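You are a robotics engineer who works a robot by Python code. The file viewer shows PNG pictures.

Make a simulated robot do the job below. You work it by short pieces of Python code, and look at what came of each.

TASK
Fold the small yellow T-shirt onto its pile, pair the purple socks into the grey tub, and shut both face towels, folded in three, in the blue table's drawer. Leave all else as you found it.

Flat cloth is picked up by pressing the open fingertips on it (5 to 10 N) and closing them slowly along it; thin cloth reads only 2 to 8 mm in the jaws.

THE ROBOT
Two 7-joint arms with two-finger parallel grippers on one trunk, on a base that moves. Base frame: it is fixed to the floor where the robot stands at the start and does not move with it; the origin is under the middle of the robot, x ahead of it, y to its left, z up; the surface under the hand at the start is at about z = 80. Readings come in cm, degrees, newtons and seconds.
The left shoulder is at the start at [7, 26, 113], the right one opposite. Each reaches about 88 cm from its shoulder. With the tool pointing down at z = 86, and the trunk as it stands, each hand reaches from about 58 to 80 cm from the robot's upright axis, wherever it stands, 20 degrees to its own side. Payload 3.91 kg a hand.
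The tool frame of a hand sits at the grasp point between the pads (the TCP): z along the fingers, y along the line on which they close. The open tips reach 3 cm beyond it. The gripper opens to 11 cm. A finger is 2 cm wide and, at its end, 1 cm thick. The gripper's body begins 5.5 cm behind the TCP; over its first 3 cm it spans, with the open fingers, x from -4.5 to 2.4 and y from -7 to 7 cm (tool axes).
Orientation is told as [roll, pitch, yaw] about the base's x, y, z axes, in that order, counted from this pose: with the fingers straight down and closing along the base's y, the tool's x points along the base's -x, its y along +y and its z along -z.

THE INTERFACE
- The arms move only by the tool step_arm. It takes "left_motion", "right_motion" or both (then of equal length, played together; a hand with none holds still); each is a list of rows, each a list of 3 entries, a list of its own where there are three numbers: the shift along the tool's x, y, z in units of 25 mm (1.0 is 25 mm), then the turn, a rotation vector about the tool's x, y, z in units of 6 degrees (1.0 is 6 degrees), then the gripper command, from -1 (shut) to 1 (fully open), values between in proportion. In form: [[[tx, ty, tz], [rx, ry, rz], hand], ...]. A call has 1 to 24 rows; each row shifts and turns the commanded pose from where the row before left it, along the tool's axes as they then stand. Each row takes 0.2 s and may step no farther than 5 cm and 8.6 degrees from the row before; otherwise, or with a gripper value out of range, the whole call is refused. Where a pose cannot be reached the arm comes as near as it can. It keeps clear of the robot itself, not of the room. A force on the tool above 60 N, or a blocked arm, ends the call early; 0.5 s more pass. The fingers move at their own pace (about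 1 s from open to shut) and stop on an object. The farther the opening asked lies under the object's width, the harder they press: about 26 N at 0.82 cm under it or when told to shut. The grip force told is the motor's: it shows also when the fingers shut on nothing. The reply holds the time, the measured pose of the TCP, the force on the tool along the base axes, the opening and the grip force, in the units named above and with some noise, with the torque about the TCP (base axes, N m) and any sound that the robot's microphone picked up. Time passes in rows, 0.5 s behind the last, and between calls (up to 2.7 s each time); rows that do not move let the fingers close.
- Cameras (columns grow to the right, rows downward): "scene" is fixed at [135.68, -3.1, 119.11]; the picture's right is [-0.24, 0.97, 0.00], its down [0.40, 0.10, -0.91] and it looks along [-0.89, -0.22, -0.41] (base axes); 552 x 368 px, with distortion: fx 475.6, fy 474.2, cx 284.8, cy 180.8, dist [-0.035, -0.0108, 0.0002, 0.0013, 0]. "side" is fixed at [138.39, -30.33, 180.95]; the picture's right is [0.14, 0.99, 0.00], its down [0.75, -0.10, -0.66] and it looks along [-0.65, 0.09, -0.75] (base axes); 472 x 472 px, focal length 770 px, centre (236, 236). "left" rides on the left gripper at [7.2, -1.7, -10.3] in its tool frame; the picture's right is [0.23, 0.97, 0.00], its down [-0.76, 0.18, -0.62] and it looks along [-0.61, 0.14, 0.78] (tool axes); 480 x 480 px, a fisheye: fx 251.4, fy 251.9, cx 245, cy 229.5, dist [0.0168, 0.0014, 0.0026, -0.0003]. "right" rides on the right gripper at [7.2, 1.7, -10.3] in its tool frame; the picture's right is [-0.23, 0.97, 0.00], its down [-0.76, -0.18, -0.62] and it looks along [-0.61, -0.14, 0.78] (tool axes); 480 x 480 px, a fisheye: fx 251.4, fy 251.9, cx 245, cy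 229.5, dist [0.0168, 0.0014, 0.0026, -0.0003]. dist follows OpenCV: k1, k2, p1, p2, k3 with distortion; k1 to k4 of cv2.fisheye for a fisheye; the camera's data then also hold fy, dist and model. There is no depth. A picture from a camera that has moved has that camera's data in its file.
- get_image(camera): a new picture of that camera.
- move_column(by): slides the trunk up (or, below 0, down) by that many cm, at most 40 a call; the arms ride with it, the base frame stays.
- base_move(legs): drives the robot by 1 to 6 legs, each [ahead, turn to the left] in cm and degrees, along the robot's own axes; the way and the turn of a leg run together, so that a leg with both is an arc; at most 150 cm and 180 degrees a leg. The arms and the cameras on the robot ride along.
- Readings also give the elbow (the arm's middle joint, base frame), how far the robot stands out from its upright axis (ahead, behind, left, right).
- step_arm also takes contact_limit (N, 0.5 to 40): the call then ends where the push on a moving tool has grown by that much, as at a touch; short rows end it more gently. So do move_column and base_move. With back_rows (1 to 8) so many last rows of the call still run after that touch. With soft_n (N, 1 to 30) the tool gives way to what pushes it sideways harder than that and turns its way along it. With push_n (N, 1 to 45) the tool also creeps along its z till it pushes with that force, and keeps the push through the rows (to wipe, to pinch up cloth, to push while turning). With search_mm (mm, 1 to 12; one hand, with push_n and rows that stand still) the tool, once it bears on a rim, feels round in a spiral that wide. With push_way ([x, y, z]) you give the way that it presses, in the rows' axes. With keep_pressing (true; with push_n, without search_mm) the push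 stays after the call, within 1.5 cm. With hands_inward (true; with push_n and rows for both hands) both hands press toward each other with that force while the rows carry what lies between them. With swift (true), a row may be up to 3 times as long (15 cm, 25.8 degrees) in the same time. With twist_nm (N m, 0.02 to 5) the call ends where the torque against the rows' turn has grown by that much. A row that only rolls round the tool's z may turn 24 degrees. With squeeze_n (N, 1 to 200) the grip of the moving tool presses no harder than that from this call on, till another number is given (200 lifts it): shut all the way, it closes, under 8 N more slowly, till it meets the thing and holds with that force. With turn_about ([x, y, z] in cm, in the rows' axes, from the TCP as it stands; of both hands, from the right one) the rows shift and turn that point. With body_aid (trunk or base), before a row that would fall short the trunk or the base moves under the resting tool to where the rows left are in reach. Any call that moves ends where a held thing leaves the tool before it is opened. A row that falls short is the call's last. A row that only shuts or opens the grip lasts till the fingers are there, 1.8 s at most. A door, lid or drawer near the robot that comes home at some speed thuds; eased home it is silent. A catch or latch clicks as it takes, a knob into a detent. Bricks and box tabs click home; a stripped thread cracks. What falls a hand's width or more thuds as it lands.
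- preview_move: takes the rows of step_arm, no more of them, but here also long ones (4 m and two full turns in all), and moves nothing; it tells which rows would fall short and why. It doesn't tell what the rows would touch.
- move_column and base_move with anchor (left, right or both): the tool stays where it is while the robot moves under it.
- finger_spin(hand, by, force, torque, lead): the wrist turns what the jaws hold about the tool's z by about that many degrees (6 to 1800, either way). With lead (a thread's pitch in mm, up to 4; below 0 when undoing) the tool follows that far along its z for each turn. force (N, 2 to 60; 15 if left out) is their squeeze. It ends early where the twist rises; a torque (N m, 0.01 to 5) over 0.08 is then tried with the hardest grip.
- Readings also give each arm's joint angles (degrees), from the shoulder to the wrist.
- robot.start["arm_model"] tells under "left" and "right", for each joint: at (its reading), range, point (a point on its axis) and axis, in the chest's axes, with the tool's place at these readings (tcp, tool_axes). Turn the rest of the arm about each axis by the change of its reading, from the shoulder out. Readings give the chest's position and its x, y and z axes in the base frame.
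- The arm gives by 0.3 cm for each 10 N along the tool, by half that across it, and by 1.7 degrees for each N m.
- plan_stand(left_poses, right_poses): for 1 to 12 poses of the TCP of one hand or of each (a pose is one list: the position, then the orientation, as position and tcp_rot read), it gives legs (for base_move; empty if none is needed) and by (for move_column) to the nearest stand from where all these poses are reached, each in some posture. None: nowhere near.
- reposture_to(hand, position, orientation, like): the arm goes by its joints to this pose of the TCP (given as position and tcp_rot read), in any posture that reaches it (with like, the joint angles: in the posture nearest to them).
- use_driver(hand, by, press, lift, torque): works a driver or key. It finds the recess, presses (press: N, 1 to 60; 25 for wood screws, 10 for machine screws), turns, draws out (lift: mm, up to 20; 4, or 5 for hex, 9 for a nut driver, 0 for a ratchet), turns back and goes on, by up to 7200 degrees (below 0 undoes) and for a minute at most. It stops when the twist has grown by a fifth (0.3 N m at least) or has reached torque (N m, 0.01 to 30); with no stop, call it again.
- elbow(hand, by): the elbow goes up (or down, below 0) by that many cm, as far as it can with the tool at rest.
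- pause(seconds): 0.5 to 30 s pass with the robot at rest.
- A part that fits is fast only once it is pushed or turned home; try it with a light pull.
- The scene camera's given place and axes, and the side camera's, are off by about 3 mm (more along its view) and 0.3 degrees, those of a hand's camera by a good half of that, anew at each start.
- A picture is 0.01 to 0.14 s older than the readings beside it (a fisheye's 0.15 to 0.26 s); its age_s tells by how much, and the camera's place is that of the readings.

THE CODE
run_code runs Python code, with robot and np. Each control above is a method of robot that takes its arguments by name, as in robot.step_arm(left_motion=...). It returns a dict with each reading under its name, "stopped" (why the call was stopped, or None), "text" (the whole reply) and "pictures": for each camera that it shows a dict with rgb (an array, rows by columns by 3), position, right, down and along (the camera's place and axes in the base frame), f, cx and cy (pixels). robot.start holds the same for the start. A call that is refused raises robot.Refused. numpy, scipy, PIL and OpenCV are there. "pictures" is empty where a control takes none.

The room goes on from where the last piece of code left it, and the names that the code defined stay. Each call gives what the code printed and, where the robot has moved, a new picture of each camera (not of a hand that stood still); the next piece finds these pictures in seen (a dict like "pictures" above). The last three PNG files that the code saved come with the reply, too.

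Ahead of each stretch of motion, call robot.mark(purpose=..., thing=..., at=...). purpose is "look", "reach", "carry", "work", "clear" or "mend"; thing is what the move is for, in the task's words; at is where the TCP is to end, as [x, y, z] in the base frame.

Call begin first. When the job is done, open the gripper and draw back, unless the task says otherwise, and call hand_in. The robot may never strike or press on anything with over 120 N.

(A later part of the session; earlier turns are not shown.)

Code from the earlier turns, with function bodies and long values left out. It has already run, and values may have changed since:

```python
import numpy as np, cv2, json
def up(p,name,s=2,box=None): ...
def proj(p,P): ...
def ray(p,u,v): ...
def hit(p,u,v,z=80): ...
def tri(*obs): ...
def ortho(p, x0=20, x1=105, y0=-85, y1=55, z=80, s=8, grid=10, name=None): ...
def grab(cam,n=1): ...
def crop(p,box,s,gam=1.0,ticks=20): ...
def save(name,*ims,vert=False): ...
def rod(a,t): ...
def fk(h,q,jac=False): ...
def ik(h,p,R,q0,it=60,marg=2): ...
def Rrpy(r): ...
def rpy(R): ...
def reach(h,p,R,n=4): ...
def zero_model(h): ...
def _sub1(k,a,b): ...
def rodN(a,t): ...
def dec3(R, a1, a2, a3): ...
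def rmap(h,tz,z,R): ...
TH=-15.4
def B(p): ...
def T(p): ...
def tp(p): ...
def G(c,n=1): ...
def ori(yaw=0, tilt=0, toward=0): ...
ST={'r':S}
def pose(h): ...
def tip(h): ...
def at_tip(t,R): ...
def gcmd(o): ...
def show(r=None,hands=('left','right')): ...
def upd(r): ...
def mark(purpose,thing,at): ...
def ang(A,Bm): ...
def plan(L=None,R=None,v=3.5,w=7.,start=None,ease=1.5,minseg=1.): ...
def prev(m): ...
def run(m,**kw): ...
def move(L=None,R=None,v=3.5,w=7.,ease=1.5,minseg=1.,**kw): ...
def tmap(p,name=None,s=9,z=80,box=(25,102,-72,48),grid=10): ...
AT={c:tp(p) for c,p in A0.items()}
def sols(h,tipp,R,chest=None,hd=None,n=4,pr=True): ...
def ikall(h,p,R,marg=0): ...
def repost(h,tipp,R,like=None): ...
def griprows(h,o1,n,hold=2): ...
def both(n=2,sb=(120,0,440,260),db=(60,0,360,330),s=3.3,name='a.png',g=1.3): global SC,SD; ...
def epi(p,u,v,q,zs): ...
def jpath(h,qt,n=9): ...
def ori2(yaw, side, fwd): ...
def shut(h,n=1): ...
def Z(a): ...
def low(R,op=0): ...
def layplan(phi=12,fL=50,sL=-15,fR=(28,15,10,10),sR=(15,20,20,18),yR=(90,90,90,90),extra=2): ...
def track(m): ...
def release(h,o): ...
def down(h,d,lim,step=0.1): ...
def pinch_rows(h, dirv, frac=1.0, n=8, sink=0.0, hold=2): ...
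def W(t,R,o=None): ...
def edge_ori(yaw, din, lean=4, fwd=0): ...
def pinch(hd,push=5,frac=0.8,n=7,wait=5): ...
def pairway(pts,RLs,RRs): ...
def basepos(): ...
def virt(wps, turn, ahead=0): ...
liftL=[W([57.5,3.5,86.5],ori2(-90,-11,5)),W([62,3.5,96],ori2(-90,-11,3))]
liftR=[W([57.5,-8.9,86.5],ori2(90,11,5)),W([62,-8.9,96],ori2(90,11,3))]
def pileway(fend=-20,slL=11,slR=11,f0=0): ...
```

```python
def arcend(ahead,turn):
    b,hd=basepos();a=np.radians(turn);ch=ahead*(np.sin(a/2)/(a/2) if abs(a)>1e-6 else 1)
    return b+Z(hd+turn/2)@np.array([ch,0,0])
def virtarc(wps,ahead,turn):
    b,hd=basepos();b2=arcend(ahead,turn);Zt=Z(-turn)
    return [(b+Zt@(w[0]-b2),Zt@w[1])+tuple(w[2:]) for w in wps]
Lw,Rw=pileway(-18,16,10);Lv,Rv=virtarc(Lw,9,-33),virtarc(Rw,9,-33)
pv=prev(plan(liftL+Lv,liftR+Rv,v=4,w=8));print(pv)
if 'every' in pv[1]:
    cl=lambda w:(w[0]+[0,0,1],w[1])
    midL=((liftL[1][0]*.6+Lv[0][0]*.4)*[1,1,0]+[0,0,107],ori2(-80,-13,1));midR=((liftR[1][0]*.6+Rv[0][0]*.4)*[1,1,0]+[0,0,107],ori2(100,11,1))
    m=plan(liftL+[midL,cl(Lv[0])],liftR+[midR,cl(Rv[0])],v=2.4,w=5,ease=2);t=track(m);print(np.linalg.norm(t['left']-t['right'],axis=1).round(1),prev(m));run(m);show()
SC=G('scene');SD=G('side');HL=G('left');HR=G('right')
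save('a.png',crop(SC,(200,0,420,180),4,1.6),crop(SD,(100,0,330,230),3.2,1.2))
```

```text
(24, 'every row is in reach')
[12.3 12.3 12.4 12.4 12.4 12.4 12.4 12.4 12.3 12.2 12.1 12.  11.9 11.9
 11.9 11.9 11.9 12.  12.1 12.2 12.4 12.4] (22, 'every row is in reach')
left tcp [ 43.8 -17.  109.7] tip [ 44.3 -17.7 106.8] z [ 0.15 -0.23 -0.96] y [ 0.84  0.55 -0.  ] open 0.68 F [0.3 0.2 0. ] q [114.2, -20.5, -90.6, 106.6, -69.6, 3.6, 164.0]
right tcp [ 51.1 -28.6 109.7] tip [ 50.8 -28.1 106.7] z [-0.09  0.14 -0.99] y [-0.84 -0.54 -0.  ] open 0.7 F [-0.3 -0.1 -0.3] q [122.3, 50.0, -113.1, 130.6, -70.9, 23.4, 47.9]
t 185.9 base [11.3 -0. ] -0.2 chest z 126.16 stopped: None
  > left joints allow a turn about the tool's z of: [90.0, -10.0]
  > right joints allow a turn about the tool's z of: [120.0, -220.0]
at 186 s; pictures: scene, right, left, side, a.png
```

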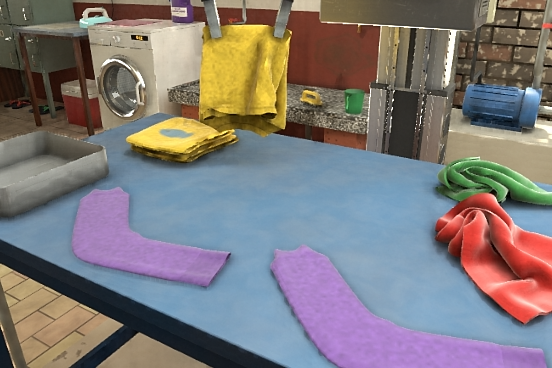

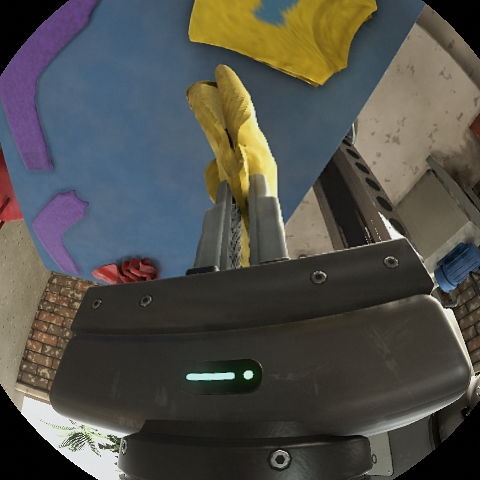

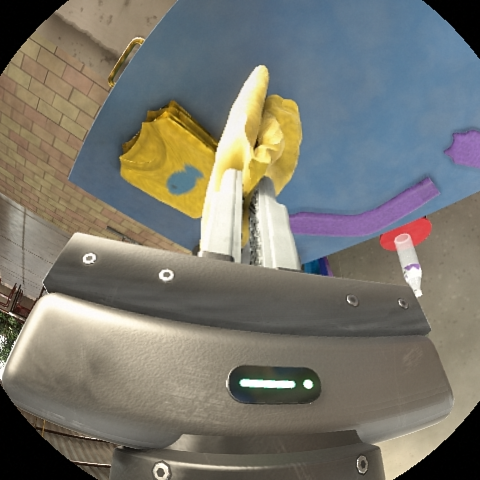

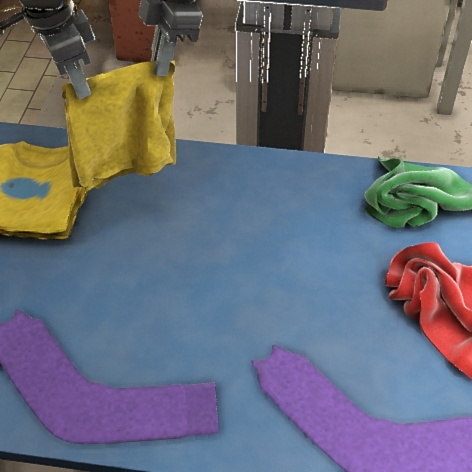

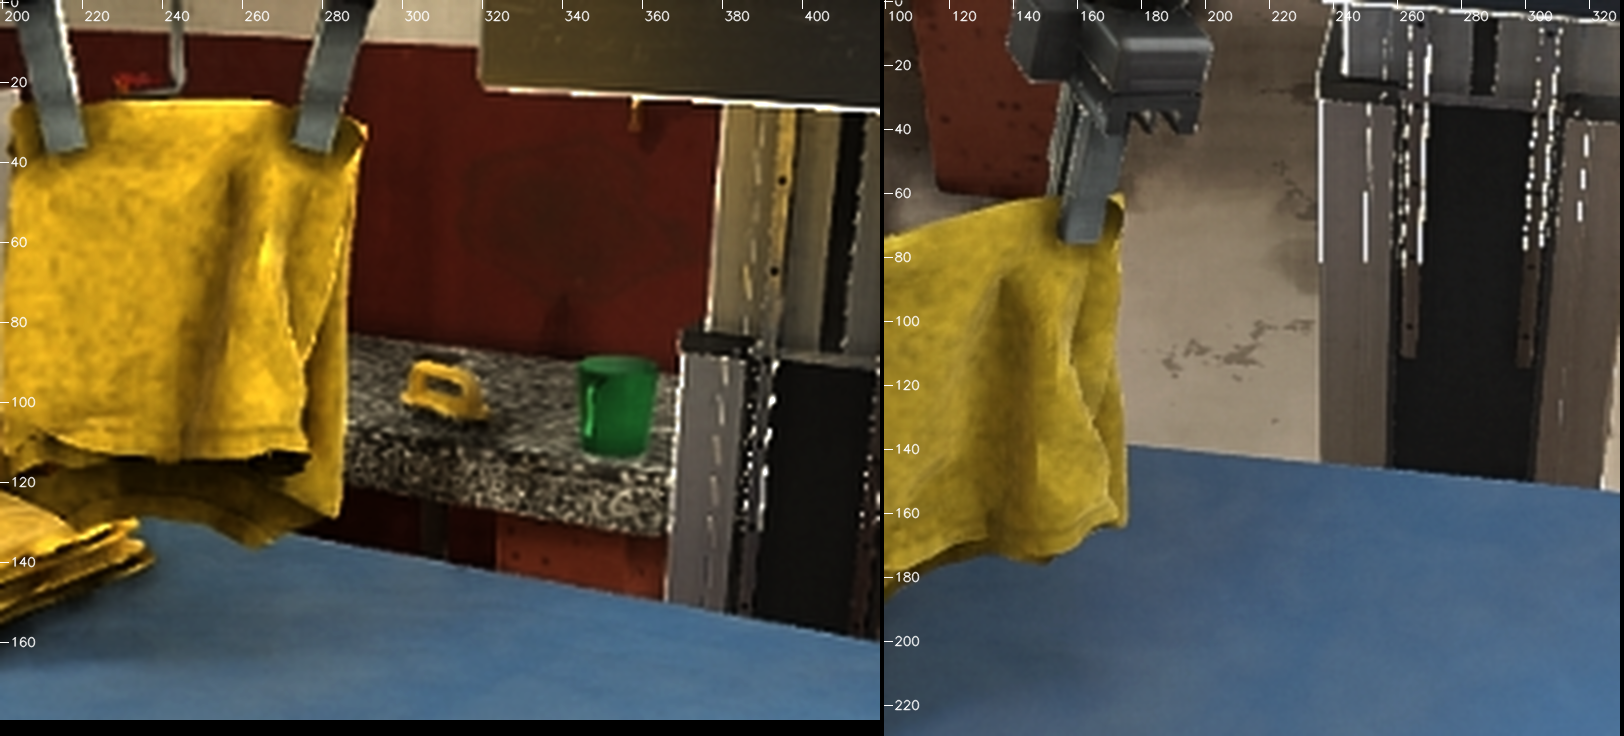

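```python
upd(robot.base_move(legs=[[9,-33]]));show()
SC=G('scene',2);SD=G('side');HL=G('left',2);HR=G('right',2)
save('a.png',crop(SC,(100,0,280,180),5,1.6));save('b.png',crop(HL,(100,0,400,280),2.6,1.4),crop(HR,(80,0,380,280),2.6,1.2))
```

```text
left tcp [ 38.  -34.4 109.7] tip [ 38.  -35.2 106.8] z [-0.   -0.28 -0.96] y [ 1.  0. -0.] open 0.65 F [-0.2 -0.4  0.2] q [114.0, -20.4, -90.6, 106.5, -69.5, 3.7, 163.5]
right tcp [ 37.8 -48.  109.8] tip [ 37.8 -47.5 106.8] z [ 0.    0.17 -0.99] y [-1.  0. -0.] open 0.7 F [-0.1  0.1 -0.5] q [122.3, 50.0, -113.1, 130.6, -71.1, 23.6, 47.7]
t 189.0 base [20.2 -2.6] -33.2 chest z 126.16 stopped: None
at 189 s; pictures: scene, right, left, side, a.png, b.png
```

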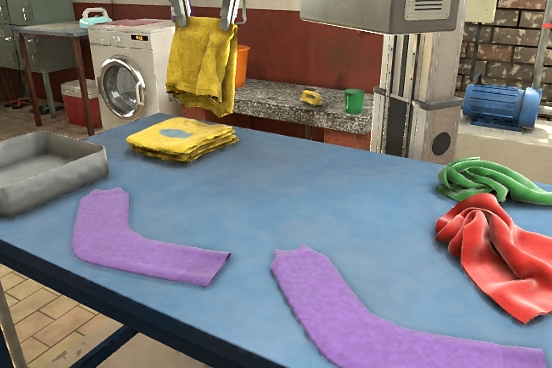

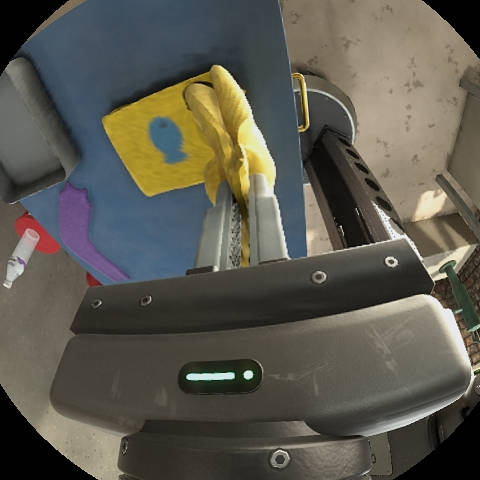

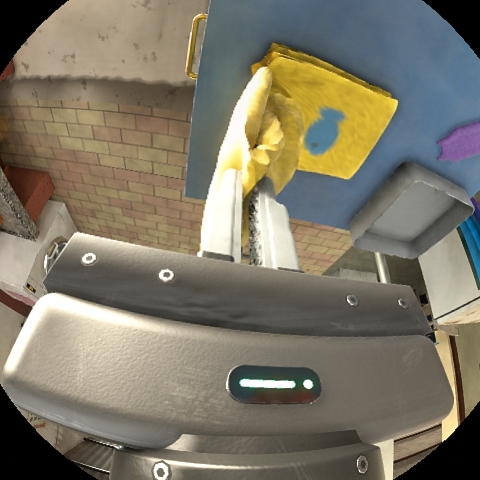

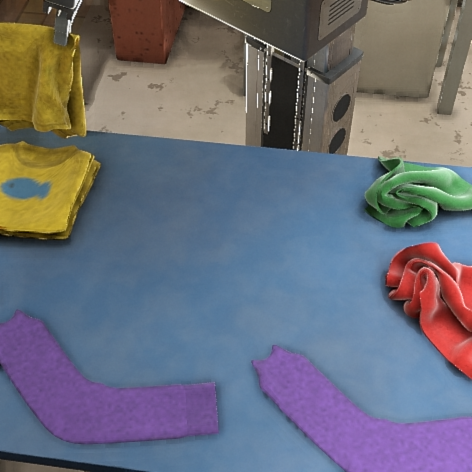

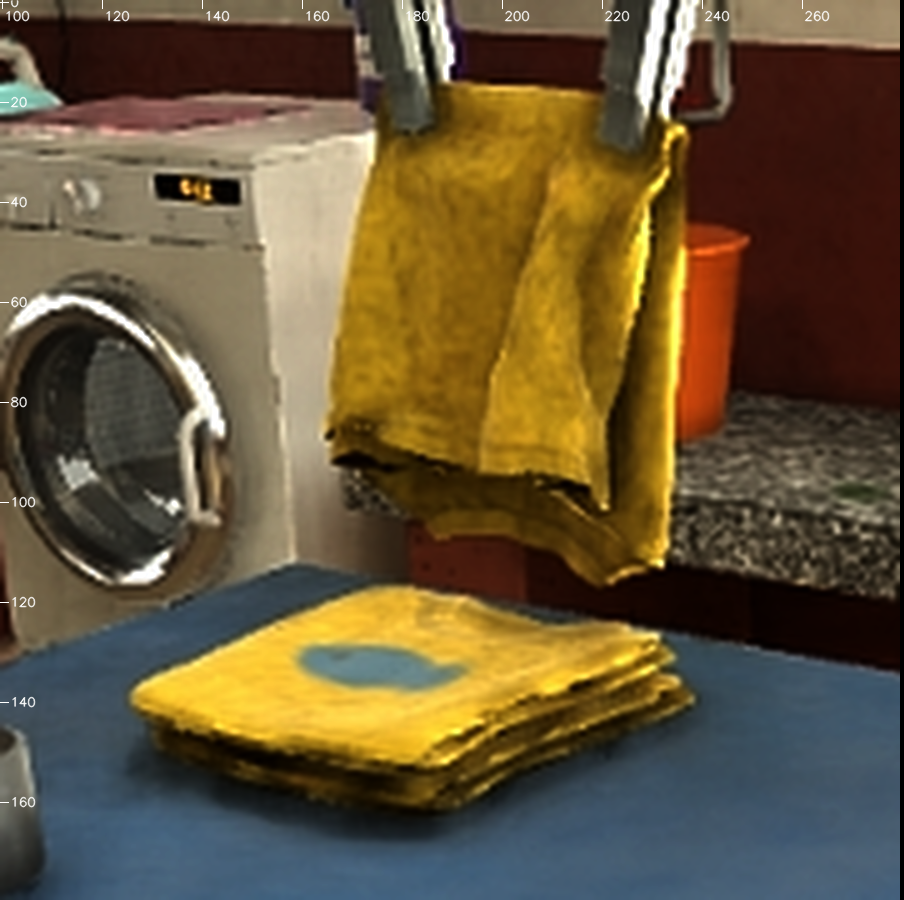

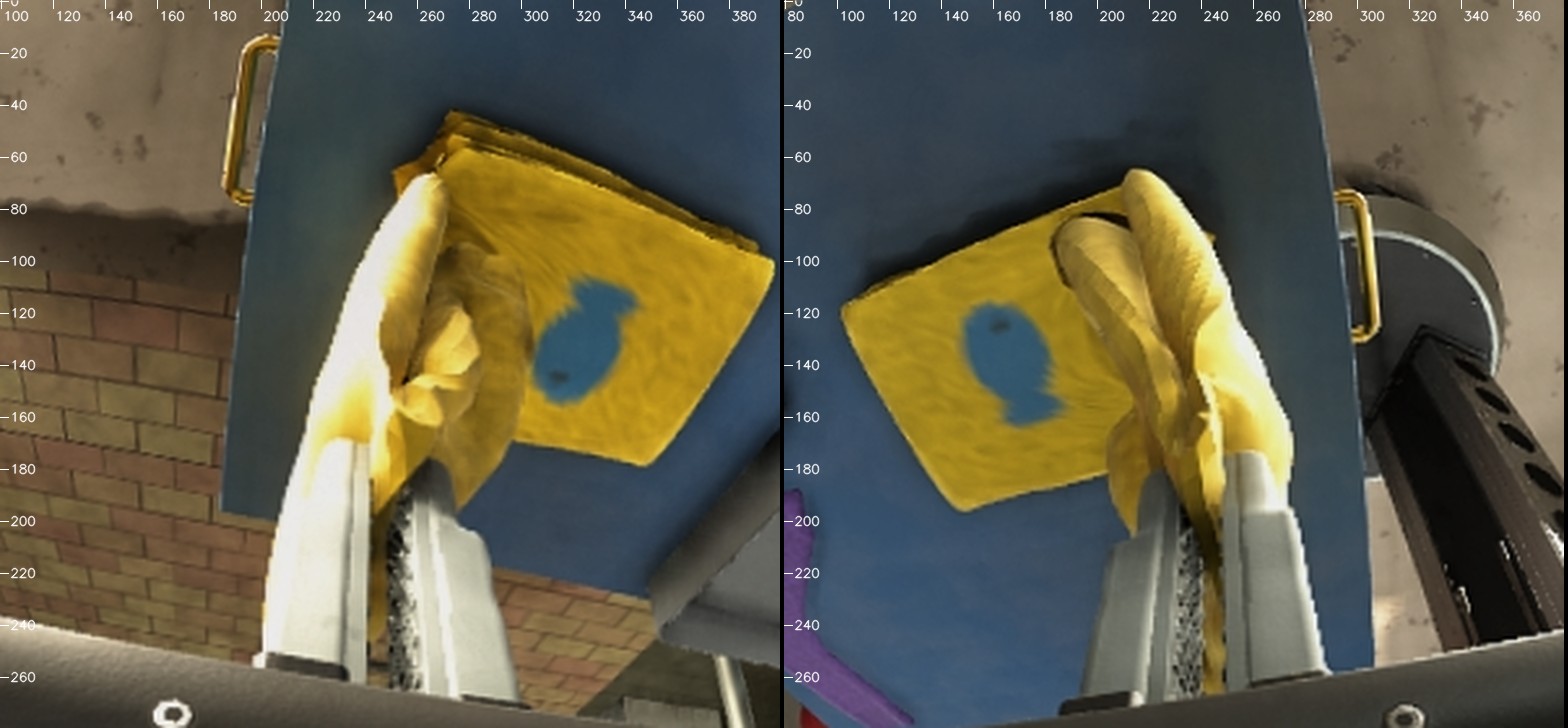

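```python
print('shoulderL',tri((SC,232,113),(HL,265,66),(SD,85,136)))
print('collarL',tri((SC,221,116),(SD,63,137)),tri((SC,221,116),(HL,251,68)))
print('hemL',tri((SC,221,101),(SD,71,127)))
print('shoulderR',tri((SC,170,93),(HR,215,65)),'hemR',tri((SC,166,91),(HR,185,88)))
print('pile far L',tri((HL,396,101),(HR,149,196),(SC,184,152)),'far R',tri((HL,349,178),(HR,102,119),(SC,126,139)),'near L',tri((HL,277,56),(SC,231,127)))
print('handle',tri((HL,194,16),(HR,306,128)),tri((HL,187,73),(HR,301,75)))
Lw,Rw=pileway(-18,16,10);print(prev(plan(Lw[1:],Rw[1:],v=2.2)))
```

```text
shoulderL (array([ 38.68, -34.01,  86.23]), array([0.26, 0.05, 0.29]))
collarL (array([ 37.09, -38.87,  84.25]), array([0.47, 0.47])) (array([ 37.82, -36.28,  84.69]), array([1.25, 1.25]))
hemL (array([ 40.2 , -35.88,  89.42]), array([0.12, 0.12]))
shoulderR (array([ 39.66, -52.25,  89.46]), array([0.2, 0.2])) hemR (array([ 43.16, -50.7 ,  90.88]), array([0.12, 0.12]))
pile far L (array([ 58.88, -32.51,  83.21]), array([0.35, 0.3 , 0.29])) far R (array([ 59.24, -49.35,  83.38]), array([0.19, 0.17, 0.19])) near L (array([ 40.08, -33.1 ,  83.21]), array([0.08, 0.08]))
handle (array([ 26.36, -31.85,  70.42]), array([0.5, 0.5])) (array([ 26.13, -43.37,  69.71]), array([0.33, 0.33]))
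(16, 'every row is in reach')
at 191 s; pictures: scene, side
```

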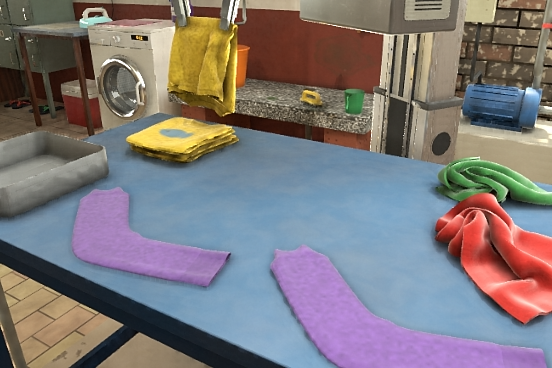

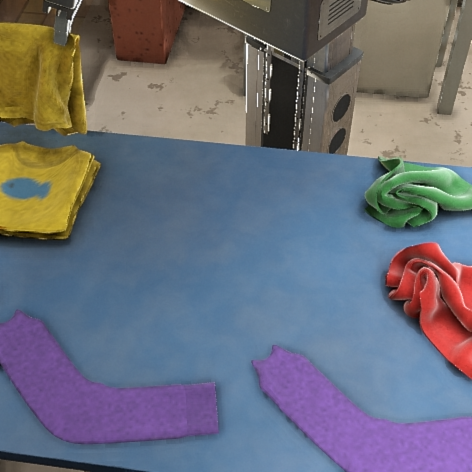

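```python
sc=G('scene',4);sd=G('side',4);pl=G('left',3);pr=G('right',3)
save('a.png',crop(sc,(0,0,552,368),2,ticks=50))
save('b.png',crop(sd,(0,0,472,472),2,ticks=50))
save('c.png',crop(pl,(0,0,480,480),1.5,ticks=50),crop(pr,(0,0,480,480),1.5,ticks=50))
show()
```

```text
left tcp [ 38.  -34.4 109.7] tip [ 38.  -35.2 106.8] z [-0.   -0.28 -0.96] y [ 1.  0. -0.] open 0.65 F [-0.2 -0.4  0.2] q [114.0, -20.4, -90.6, 106.5, -69.5, 3.7, 163.5]
right tcp [ 37.8 -48.  109.8] tip [ 37.8 -47.5 106.8] z [ 0.    0.17 -0.99] y [-1.  0. -0.] open 0.7 F [-0.1  0.1 -0.5] q [122.3, 50.0, -113.1, 130.6, -71.1, 23.6, 47.7]
t 189.0 base [20.2 -2.6] -33.2 chest z 126.16 stopped: None
at 191 s; pictures: a.png, b.png, c.png
```

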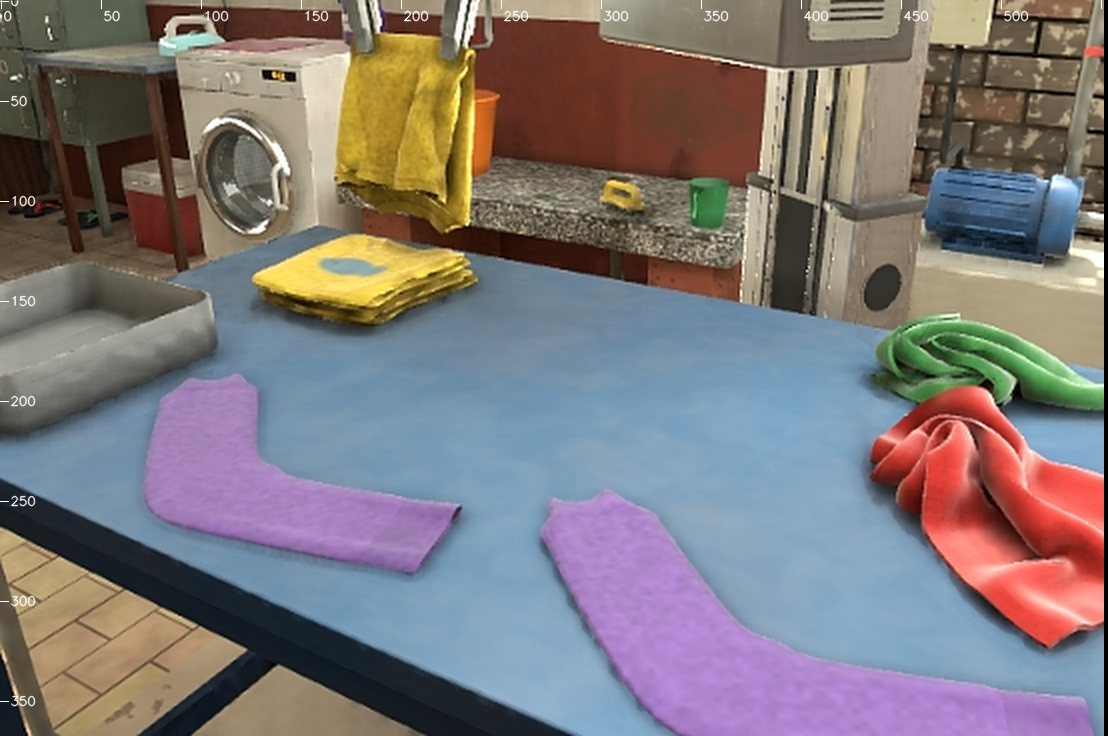

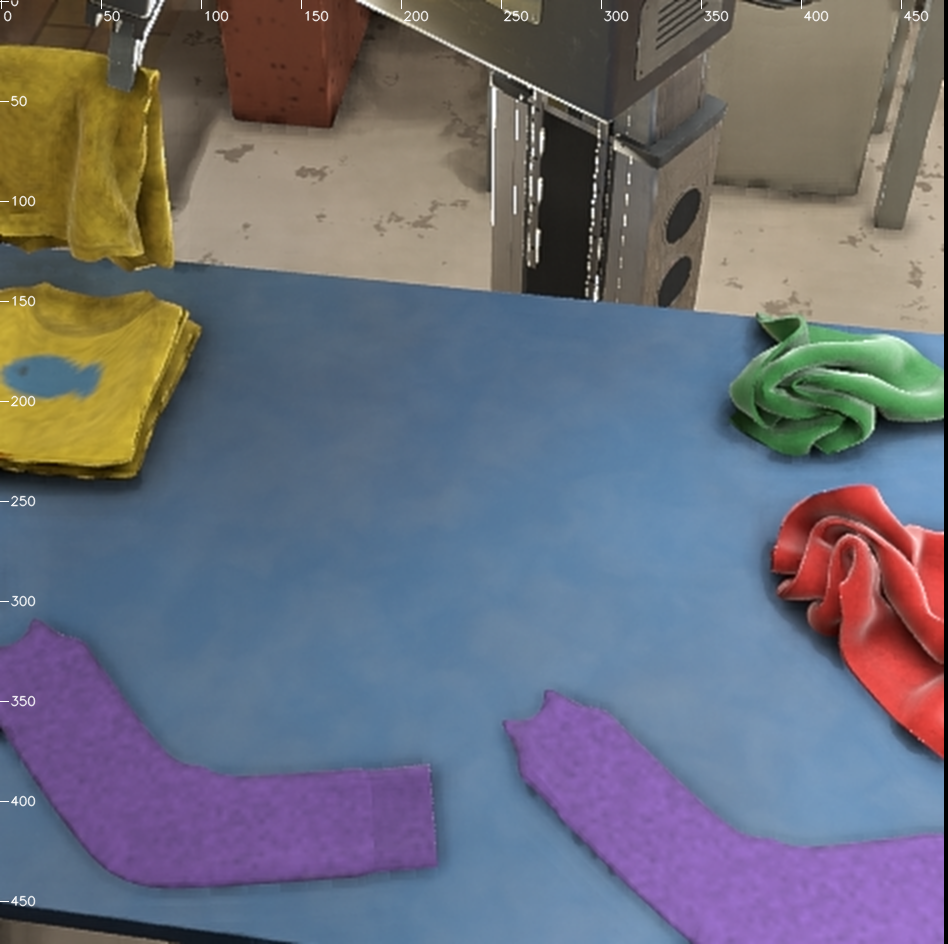

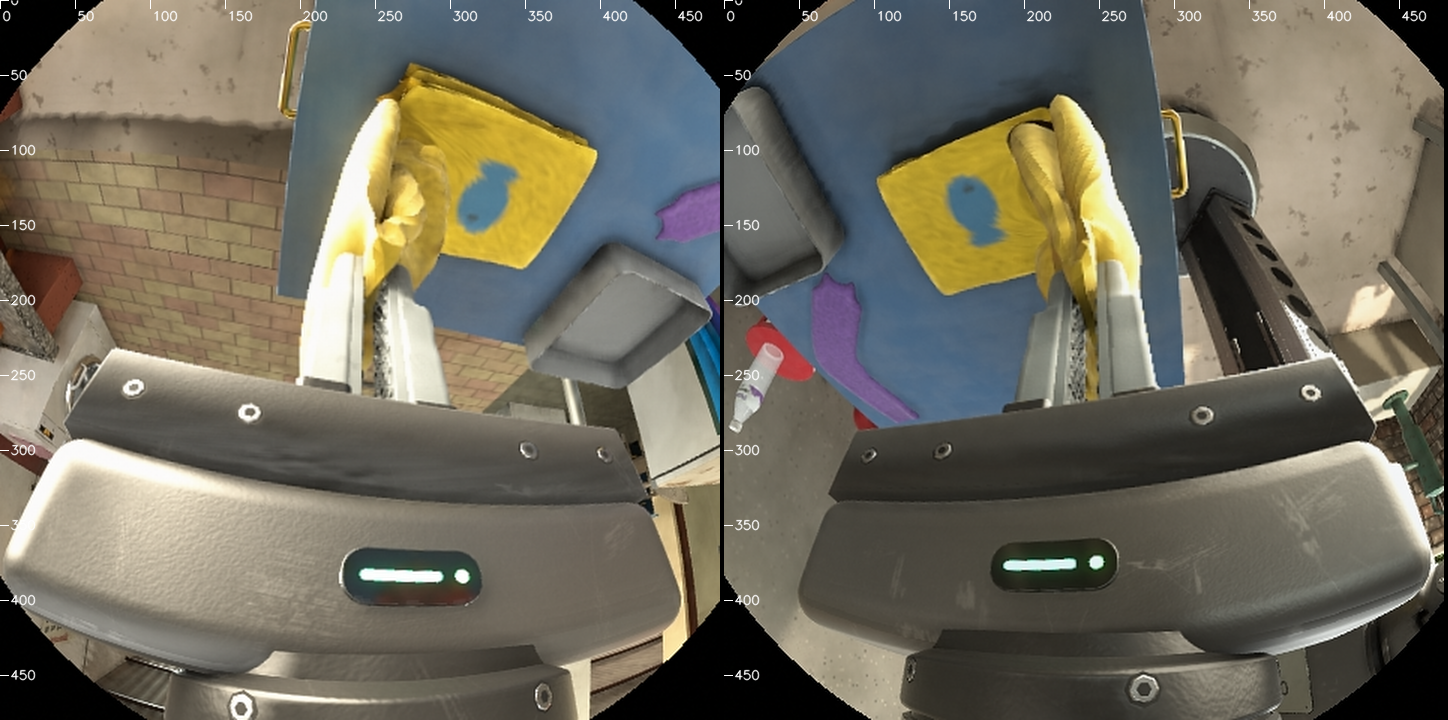

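```python
Lp=[(39.0,105.7),(41.8,102),(48,95.5),(54.2,89),(58.1,84.9)]
Rp=[(38.9,104.8),(41.5,101),(47.3,94.8),(53.2,88.5),(56.9,84.9)]
ks=[0.03,.15,.48,.82,1]
Lw=[W([u,-35.0,z],ori2(-90,-16,-18*k)) for (u,z),k in zip(Lp,ks)]
Rw=[W([u,-47.3,z],ori2(90,10,-18*k)) for (u,z),k in zip(Rp,ks)]
m=plan(Lw,Rw,v=2.0)
n,t=prev(m);print(n,t)
if 'every' in t:
    mark('carry','small yellow T-shirt',Rw[-1][0])
    run(m);show()
    sc=G('scene',4);sd=G('side',4);pl=G('left',3);pr=G('right',3)
    save('a.png',crop(sc,(90,60,290,200),5),crop(sd,(0,100,130,260),4.4))
    save('c.png',crop(pl,(0,0,480,480),1.5,ticks=50),crop(pr,(0,0,480,480),1.5,ticks=50))
```

```text
18 every row is in reach
left tcp [ 58.7 -34.2  88. ] tip [ 57.8 -35.   85.3] z [-0.3  -0.28 -0.91] y [ 0.95 -0.   -0.31] open 0.7 F [-3.3 -0.4  8.4] q [84.3, 3.8, -111.5, 82.0, -45.5, 7.7, 115.4]
right tcp [ 57.6 -47.8  88.1] tip [ 56.7 -47.3  85.3] z [-0.31  0.17 -0.94] y [-0.95 -0.    0.31] open 0.75 F [-3.9  0.1  8.8] q [89.9, 2.7, -132.1, 54.3, -68.9, 39.2, 19.8]
t 194.8 base [20.2 -2.6] -33.2 chest z 126.25 stopped: None
  > left joints allow a turn about the tool's z of: [310.0, -70.0]
  > right joints allow a turn about the tool's z of: [160.0, -200.0]
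at 195 s; pictures: scene, right, left, side, a.png, c.png
```

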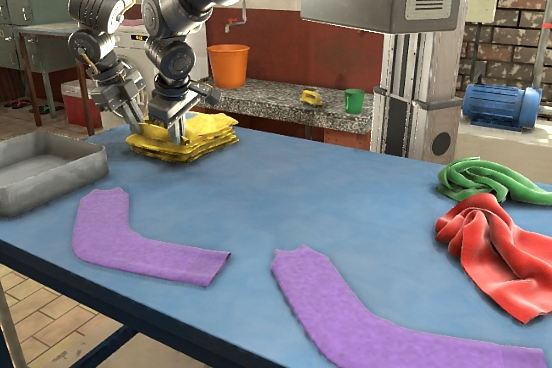

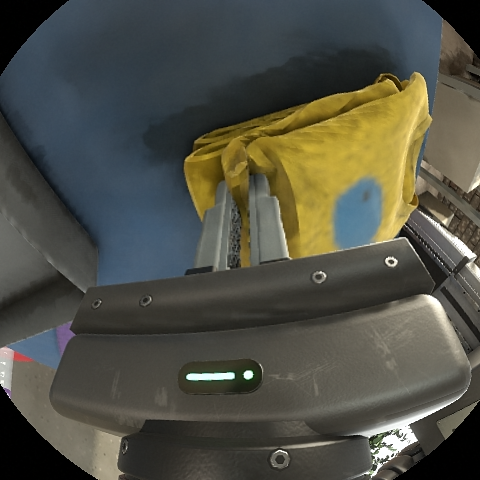

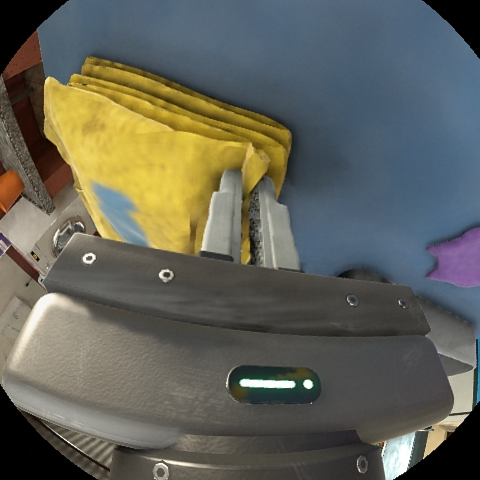

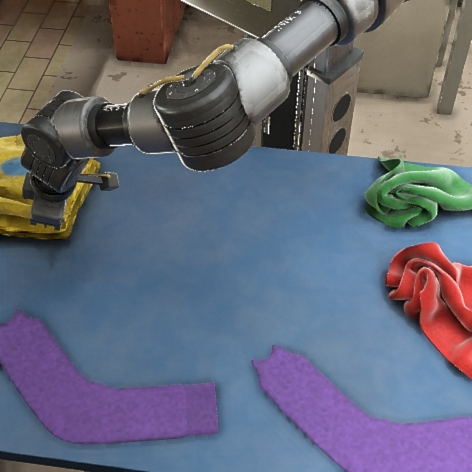

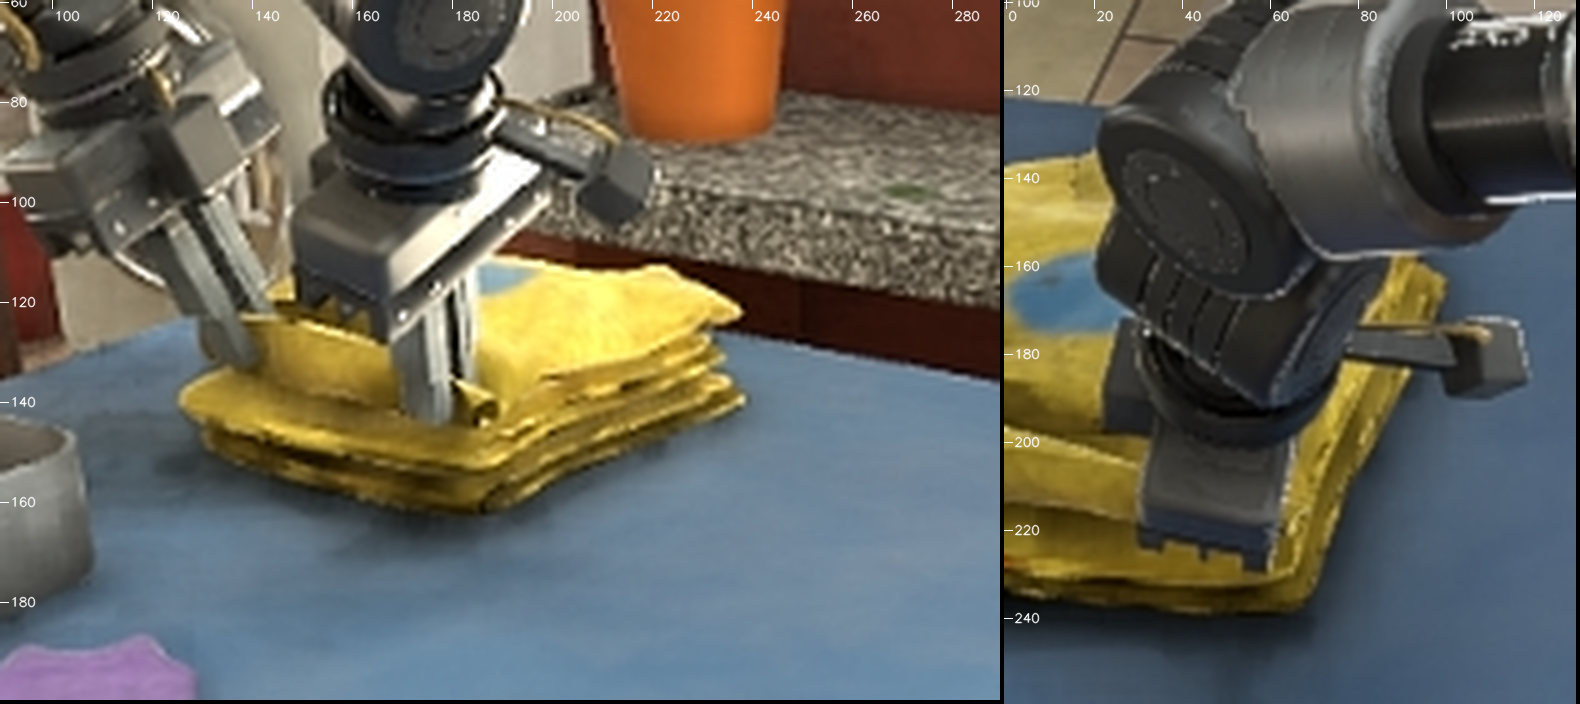

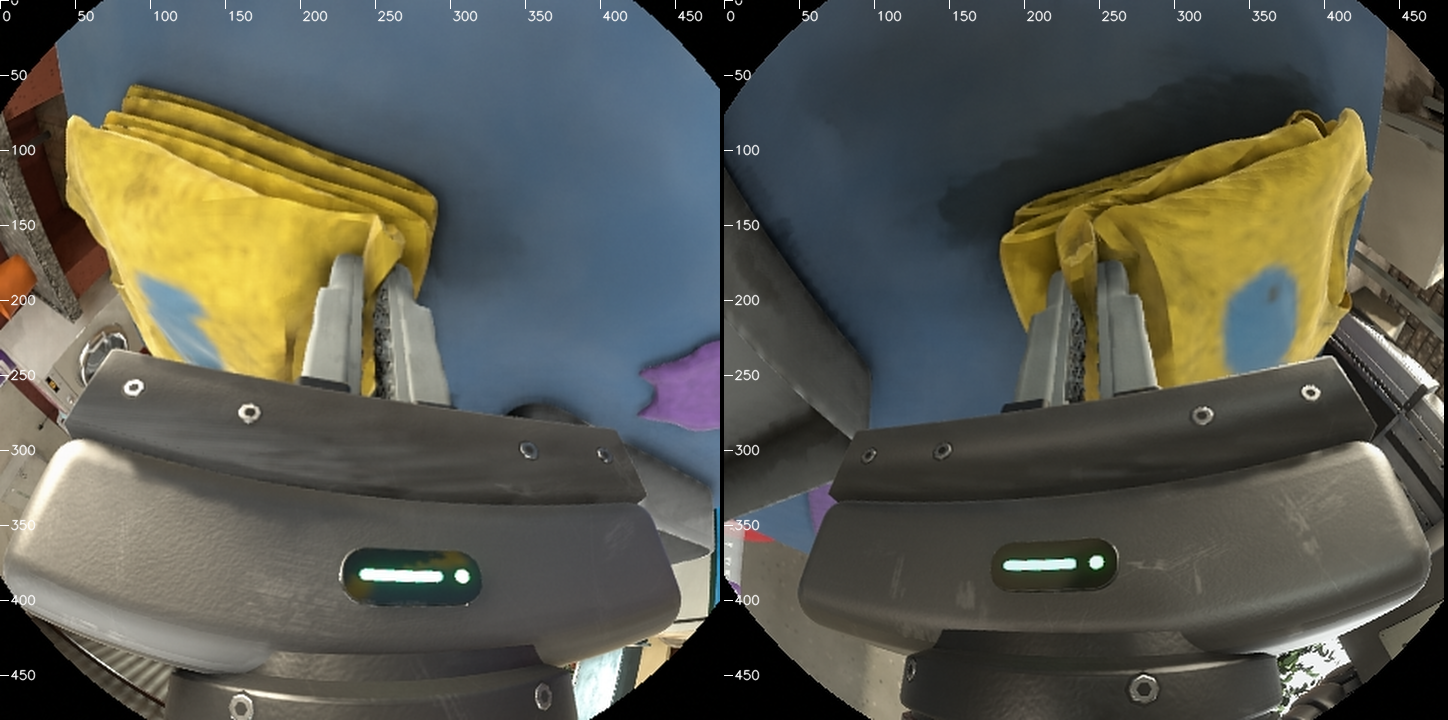

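```python
save('a.png',crop(AT['scene'],(110,100,250,175),6),crop(sc,(110,100,250,175),6),vert=True)
save('b.png',tmap(pl,s=20,z=85.5,box=(30,68,-58,-25),grid=5),tmap(pr,s=20,z=85.5,box=(30,68,-58,-25),grid=5))
print('L shoulder',tri((sc,238,122),(pl,47,78)))
print('pile far left',tri((sc,186,153),(pl,286,140)))
print('pile far right',tri((sc,126,139),(pr,186,156)))
print('R shoulder',epi(pr,418,73,sc,[84,85,86,87]))
```

```text
L shoulder (array([ 37.71, -32.69,  83.95]), array([0.01, 0.01]))
pile far left (array([ 58.78, -32.05,  82.87]), array([0.18, 0.18]))
pile far right (array([ 59.16, -49.54,  83.09]), array([0.17, 0.17]))
R shoulder [(84, [40.2, -51.1, 84.0], [175.0, 114.0]), (85, [41.6, -51.5, 85.0], [169.0, 112.0]), (86, [43.0, -51.9, 86.0], [164.0, 109.0]), (87, [44.5, -52.4, 87.0], [159.0, 106.0])]
at 195 s; pictures: a.png, b.png
```

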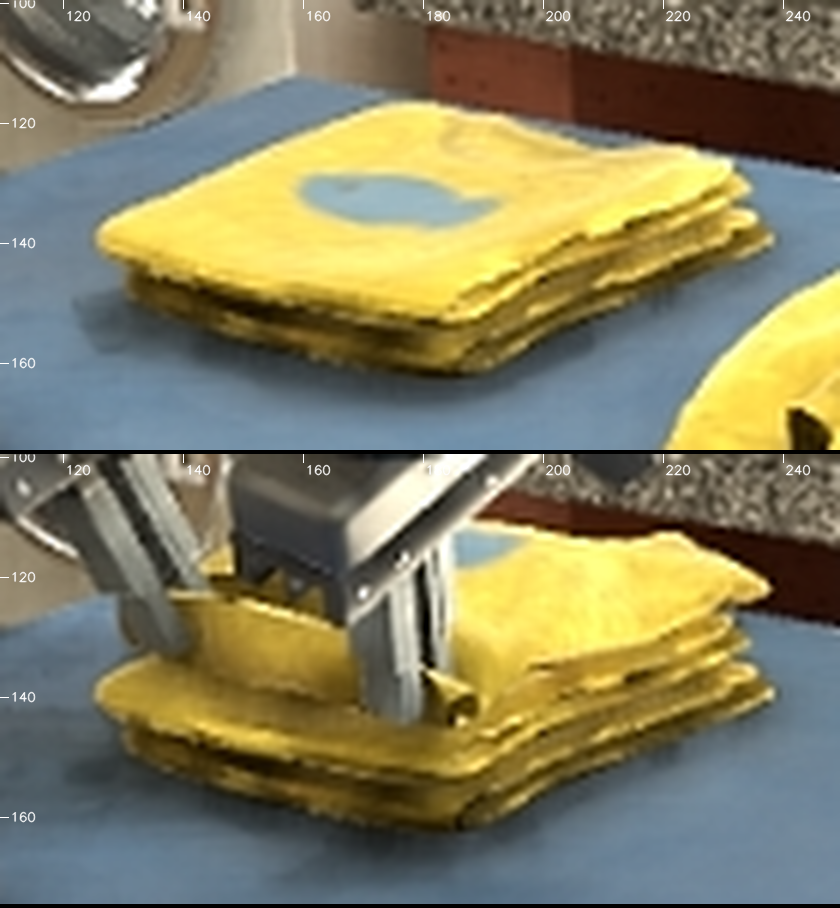

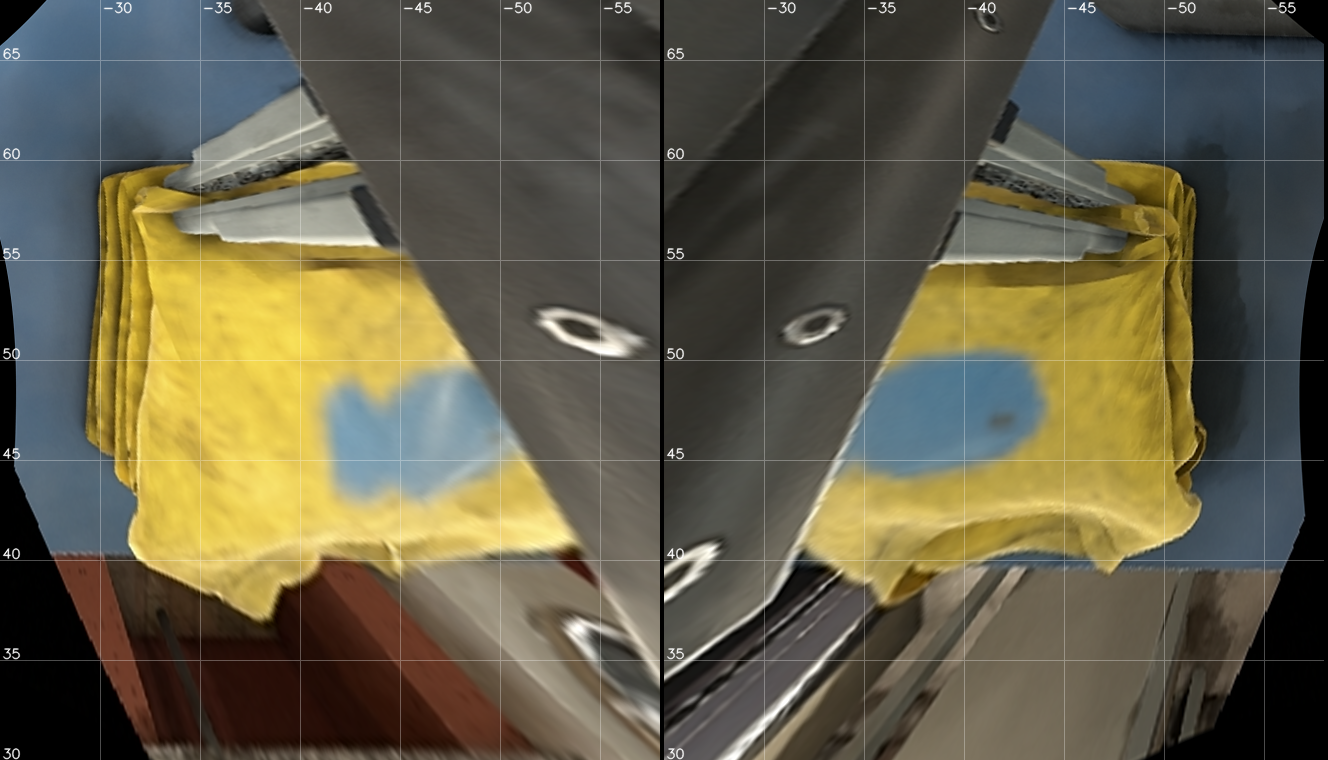

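```python
tl,tr=tip('left'),tip('right');RL=ori2(-90,-16,-18);RR=ori2(90,10,-18)
def rel(t,R):
    return [W(t+[0.3,0,0.3],R,0.7),W(t+[0.8,0,0.5],R,2.0),W(t+[1.4,0,0.7],R,3.0),W(t+[1.8,0,0.9],R,3.2),W(t+[3.8,0,2.3],R,3.2),W(t+[5.5,0,6],R,3.2)]
Lw=rel(tl,RL)+[W([64,-29,99],ori2(-90,-12,-6),4)];Rw=rel(tr,RR)+[W([63,-48,99],ori2(90,8,-6),4)]
m=plan(Lw,Rw,v=2.2,minseg=1.3);n,t=prev(m);print(n,t)
if 'every' in t:
    mark('clear','small yellow T-shirt',Rw[-1][0])
    run(m);show()
    sc=G('scene',4);sd=G('side',4);pl=G('left',3);pr=G('right',3)
    save('a.png',crop(sc,(90,60,290,200),5),crop(sd,(0,100,130,260),4.4))
    save('b.png',tmap(pl,s=20,z=85.5,box=(30,68,-58,-25),grid=5),tmap(pr,s=20,z=85.5,box=(30,68,-58,-25),grid=5))
```

```text
15 every row is in reach
left tcp [ 64.5 -28.5 101.6] tip [ 64.2 -29.1  98.7] z [-0.1  -0.2  -0.97] y [ 0.99 -0.   -0.1 ] open 4.06 F [-0.1 -0.3  0.7] q [103.5, 10.8, -108.7, 98.4, -59.0, 9.8, 123.1]
right tcp [ 63.4 -48.5 101.6] tip [ 63.1 -48.1  98.7] z [-0.1   0.15 -0.98] y [-0.99  0.    0.1 ] open 4.03 F [-0.2 -0.3 -0.1] q [102.9, 7.0, -120.8, 60.1, -73.4, 35.3, 20.0]
t 201.5 base [20.2 -2.6] -33.2 chest z 126.13 stopped: None
  > left joints allow a turn about the tool's z of: [310.0, -50.0]
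  > right joints allow a turn about the tool's z of: [150.0, -210.0]
at 201 s; pictures: scene, right, left, side, a.png, b.png
```

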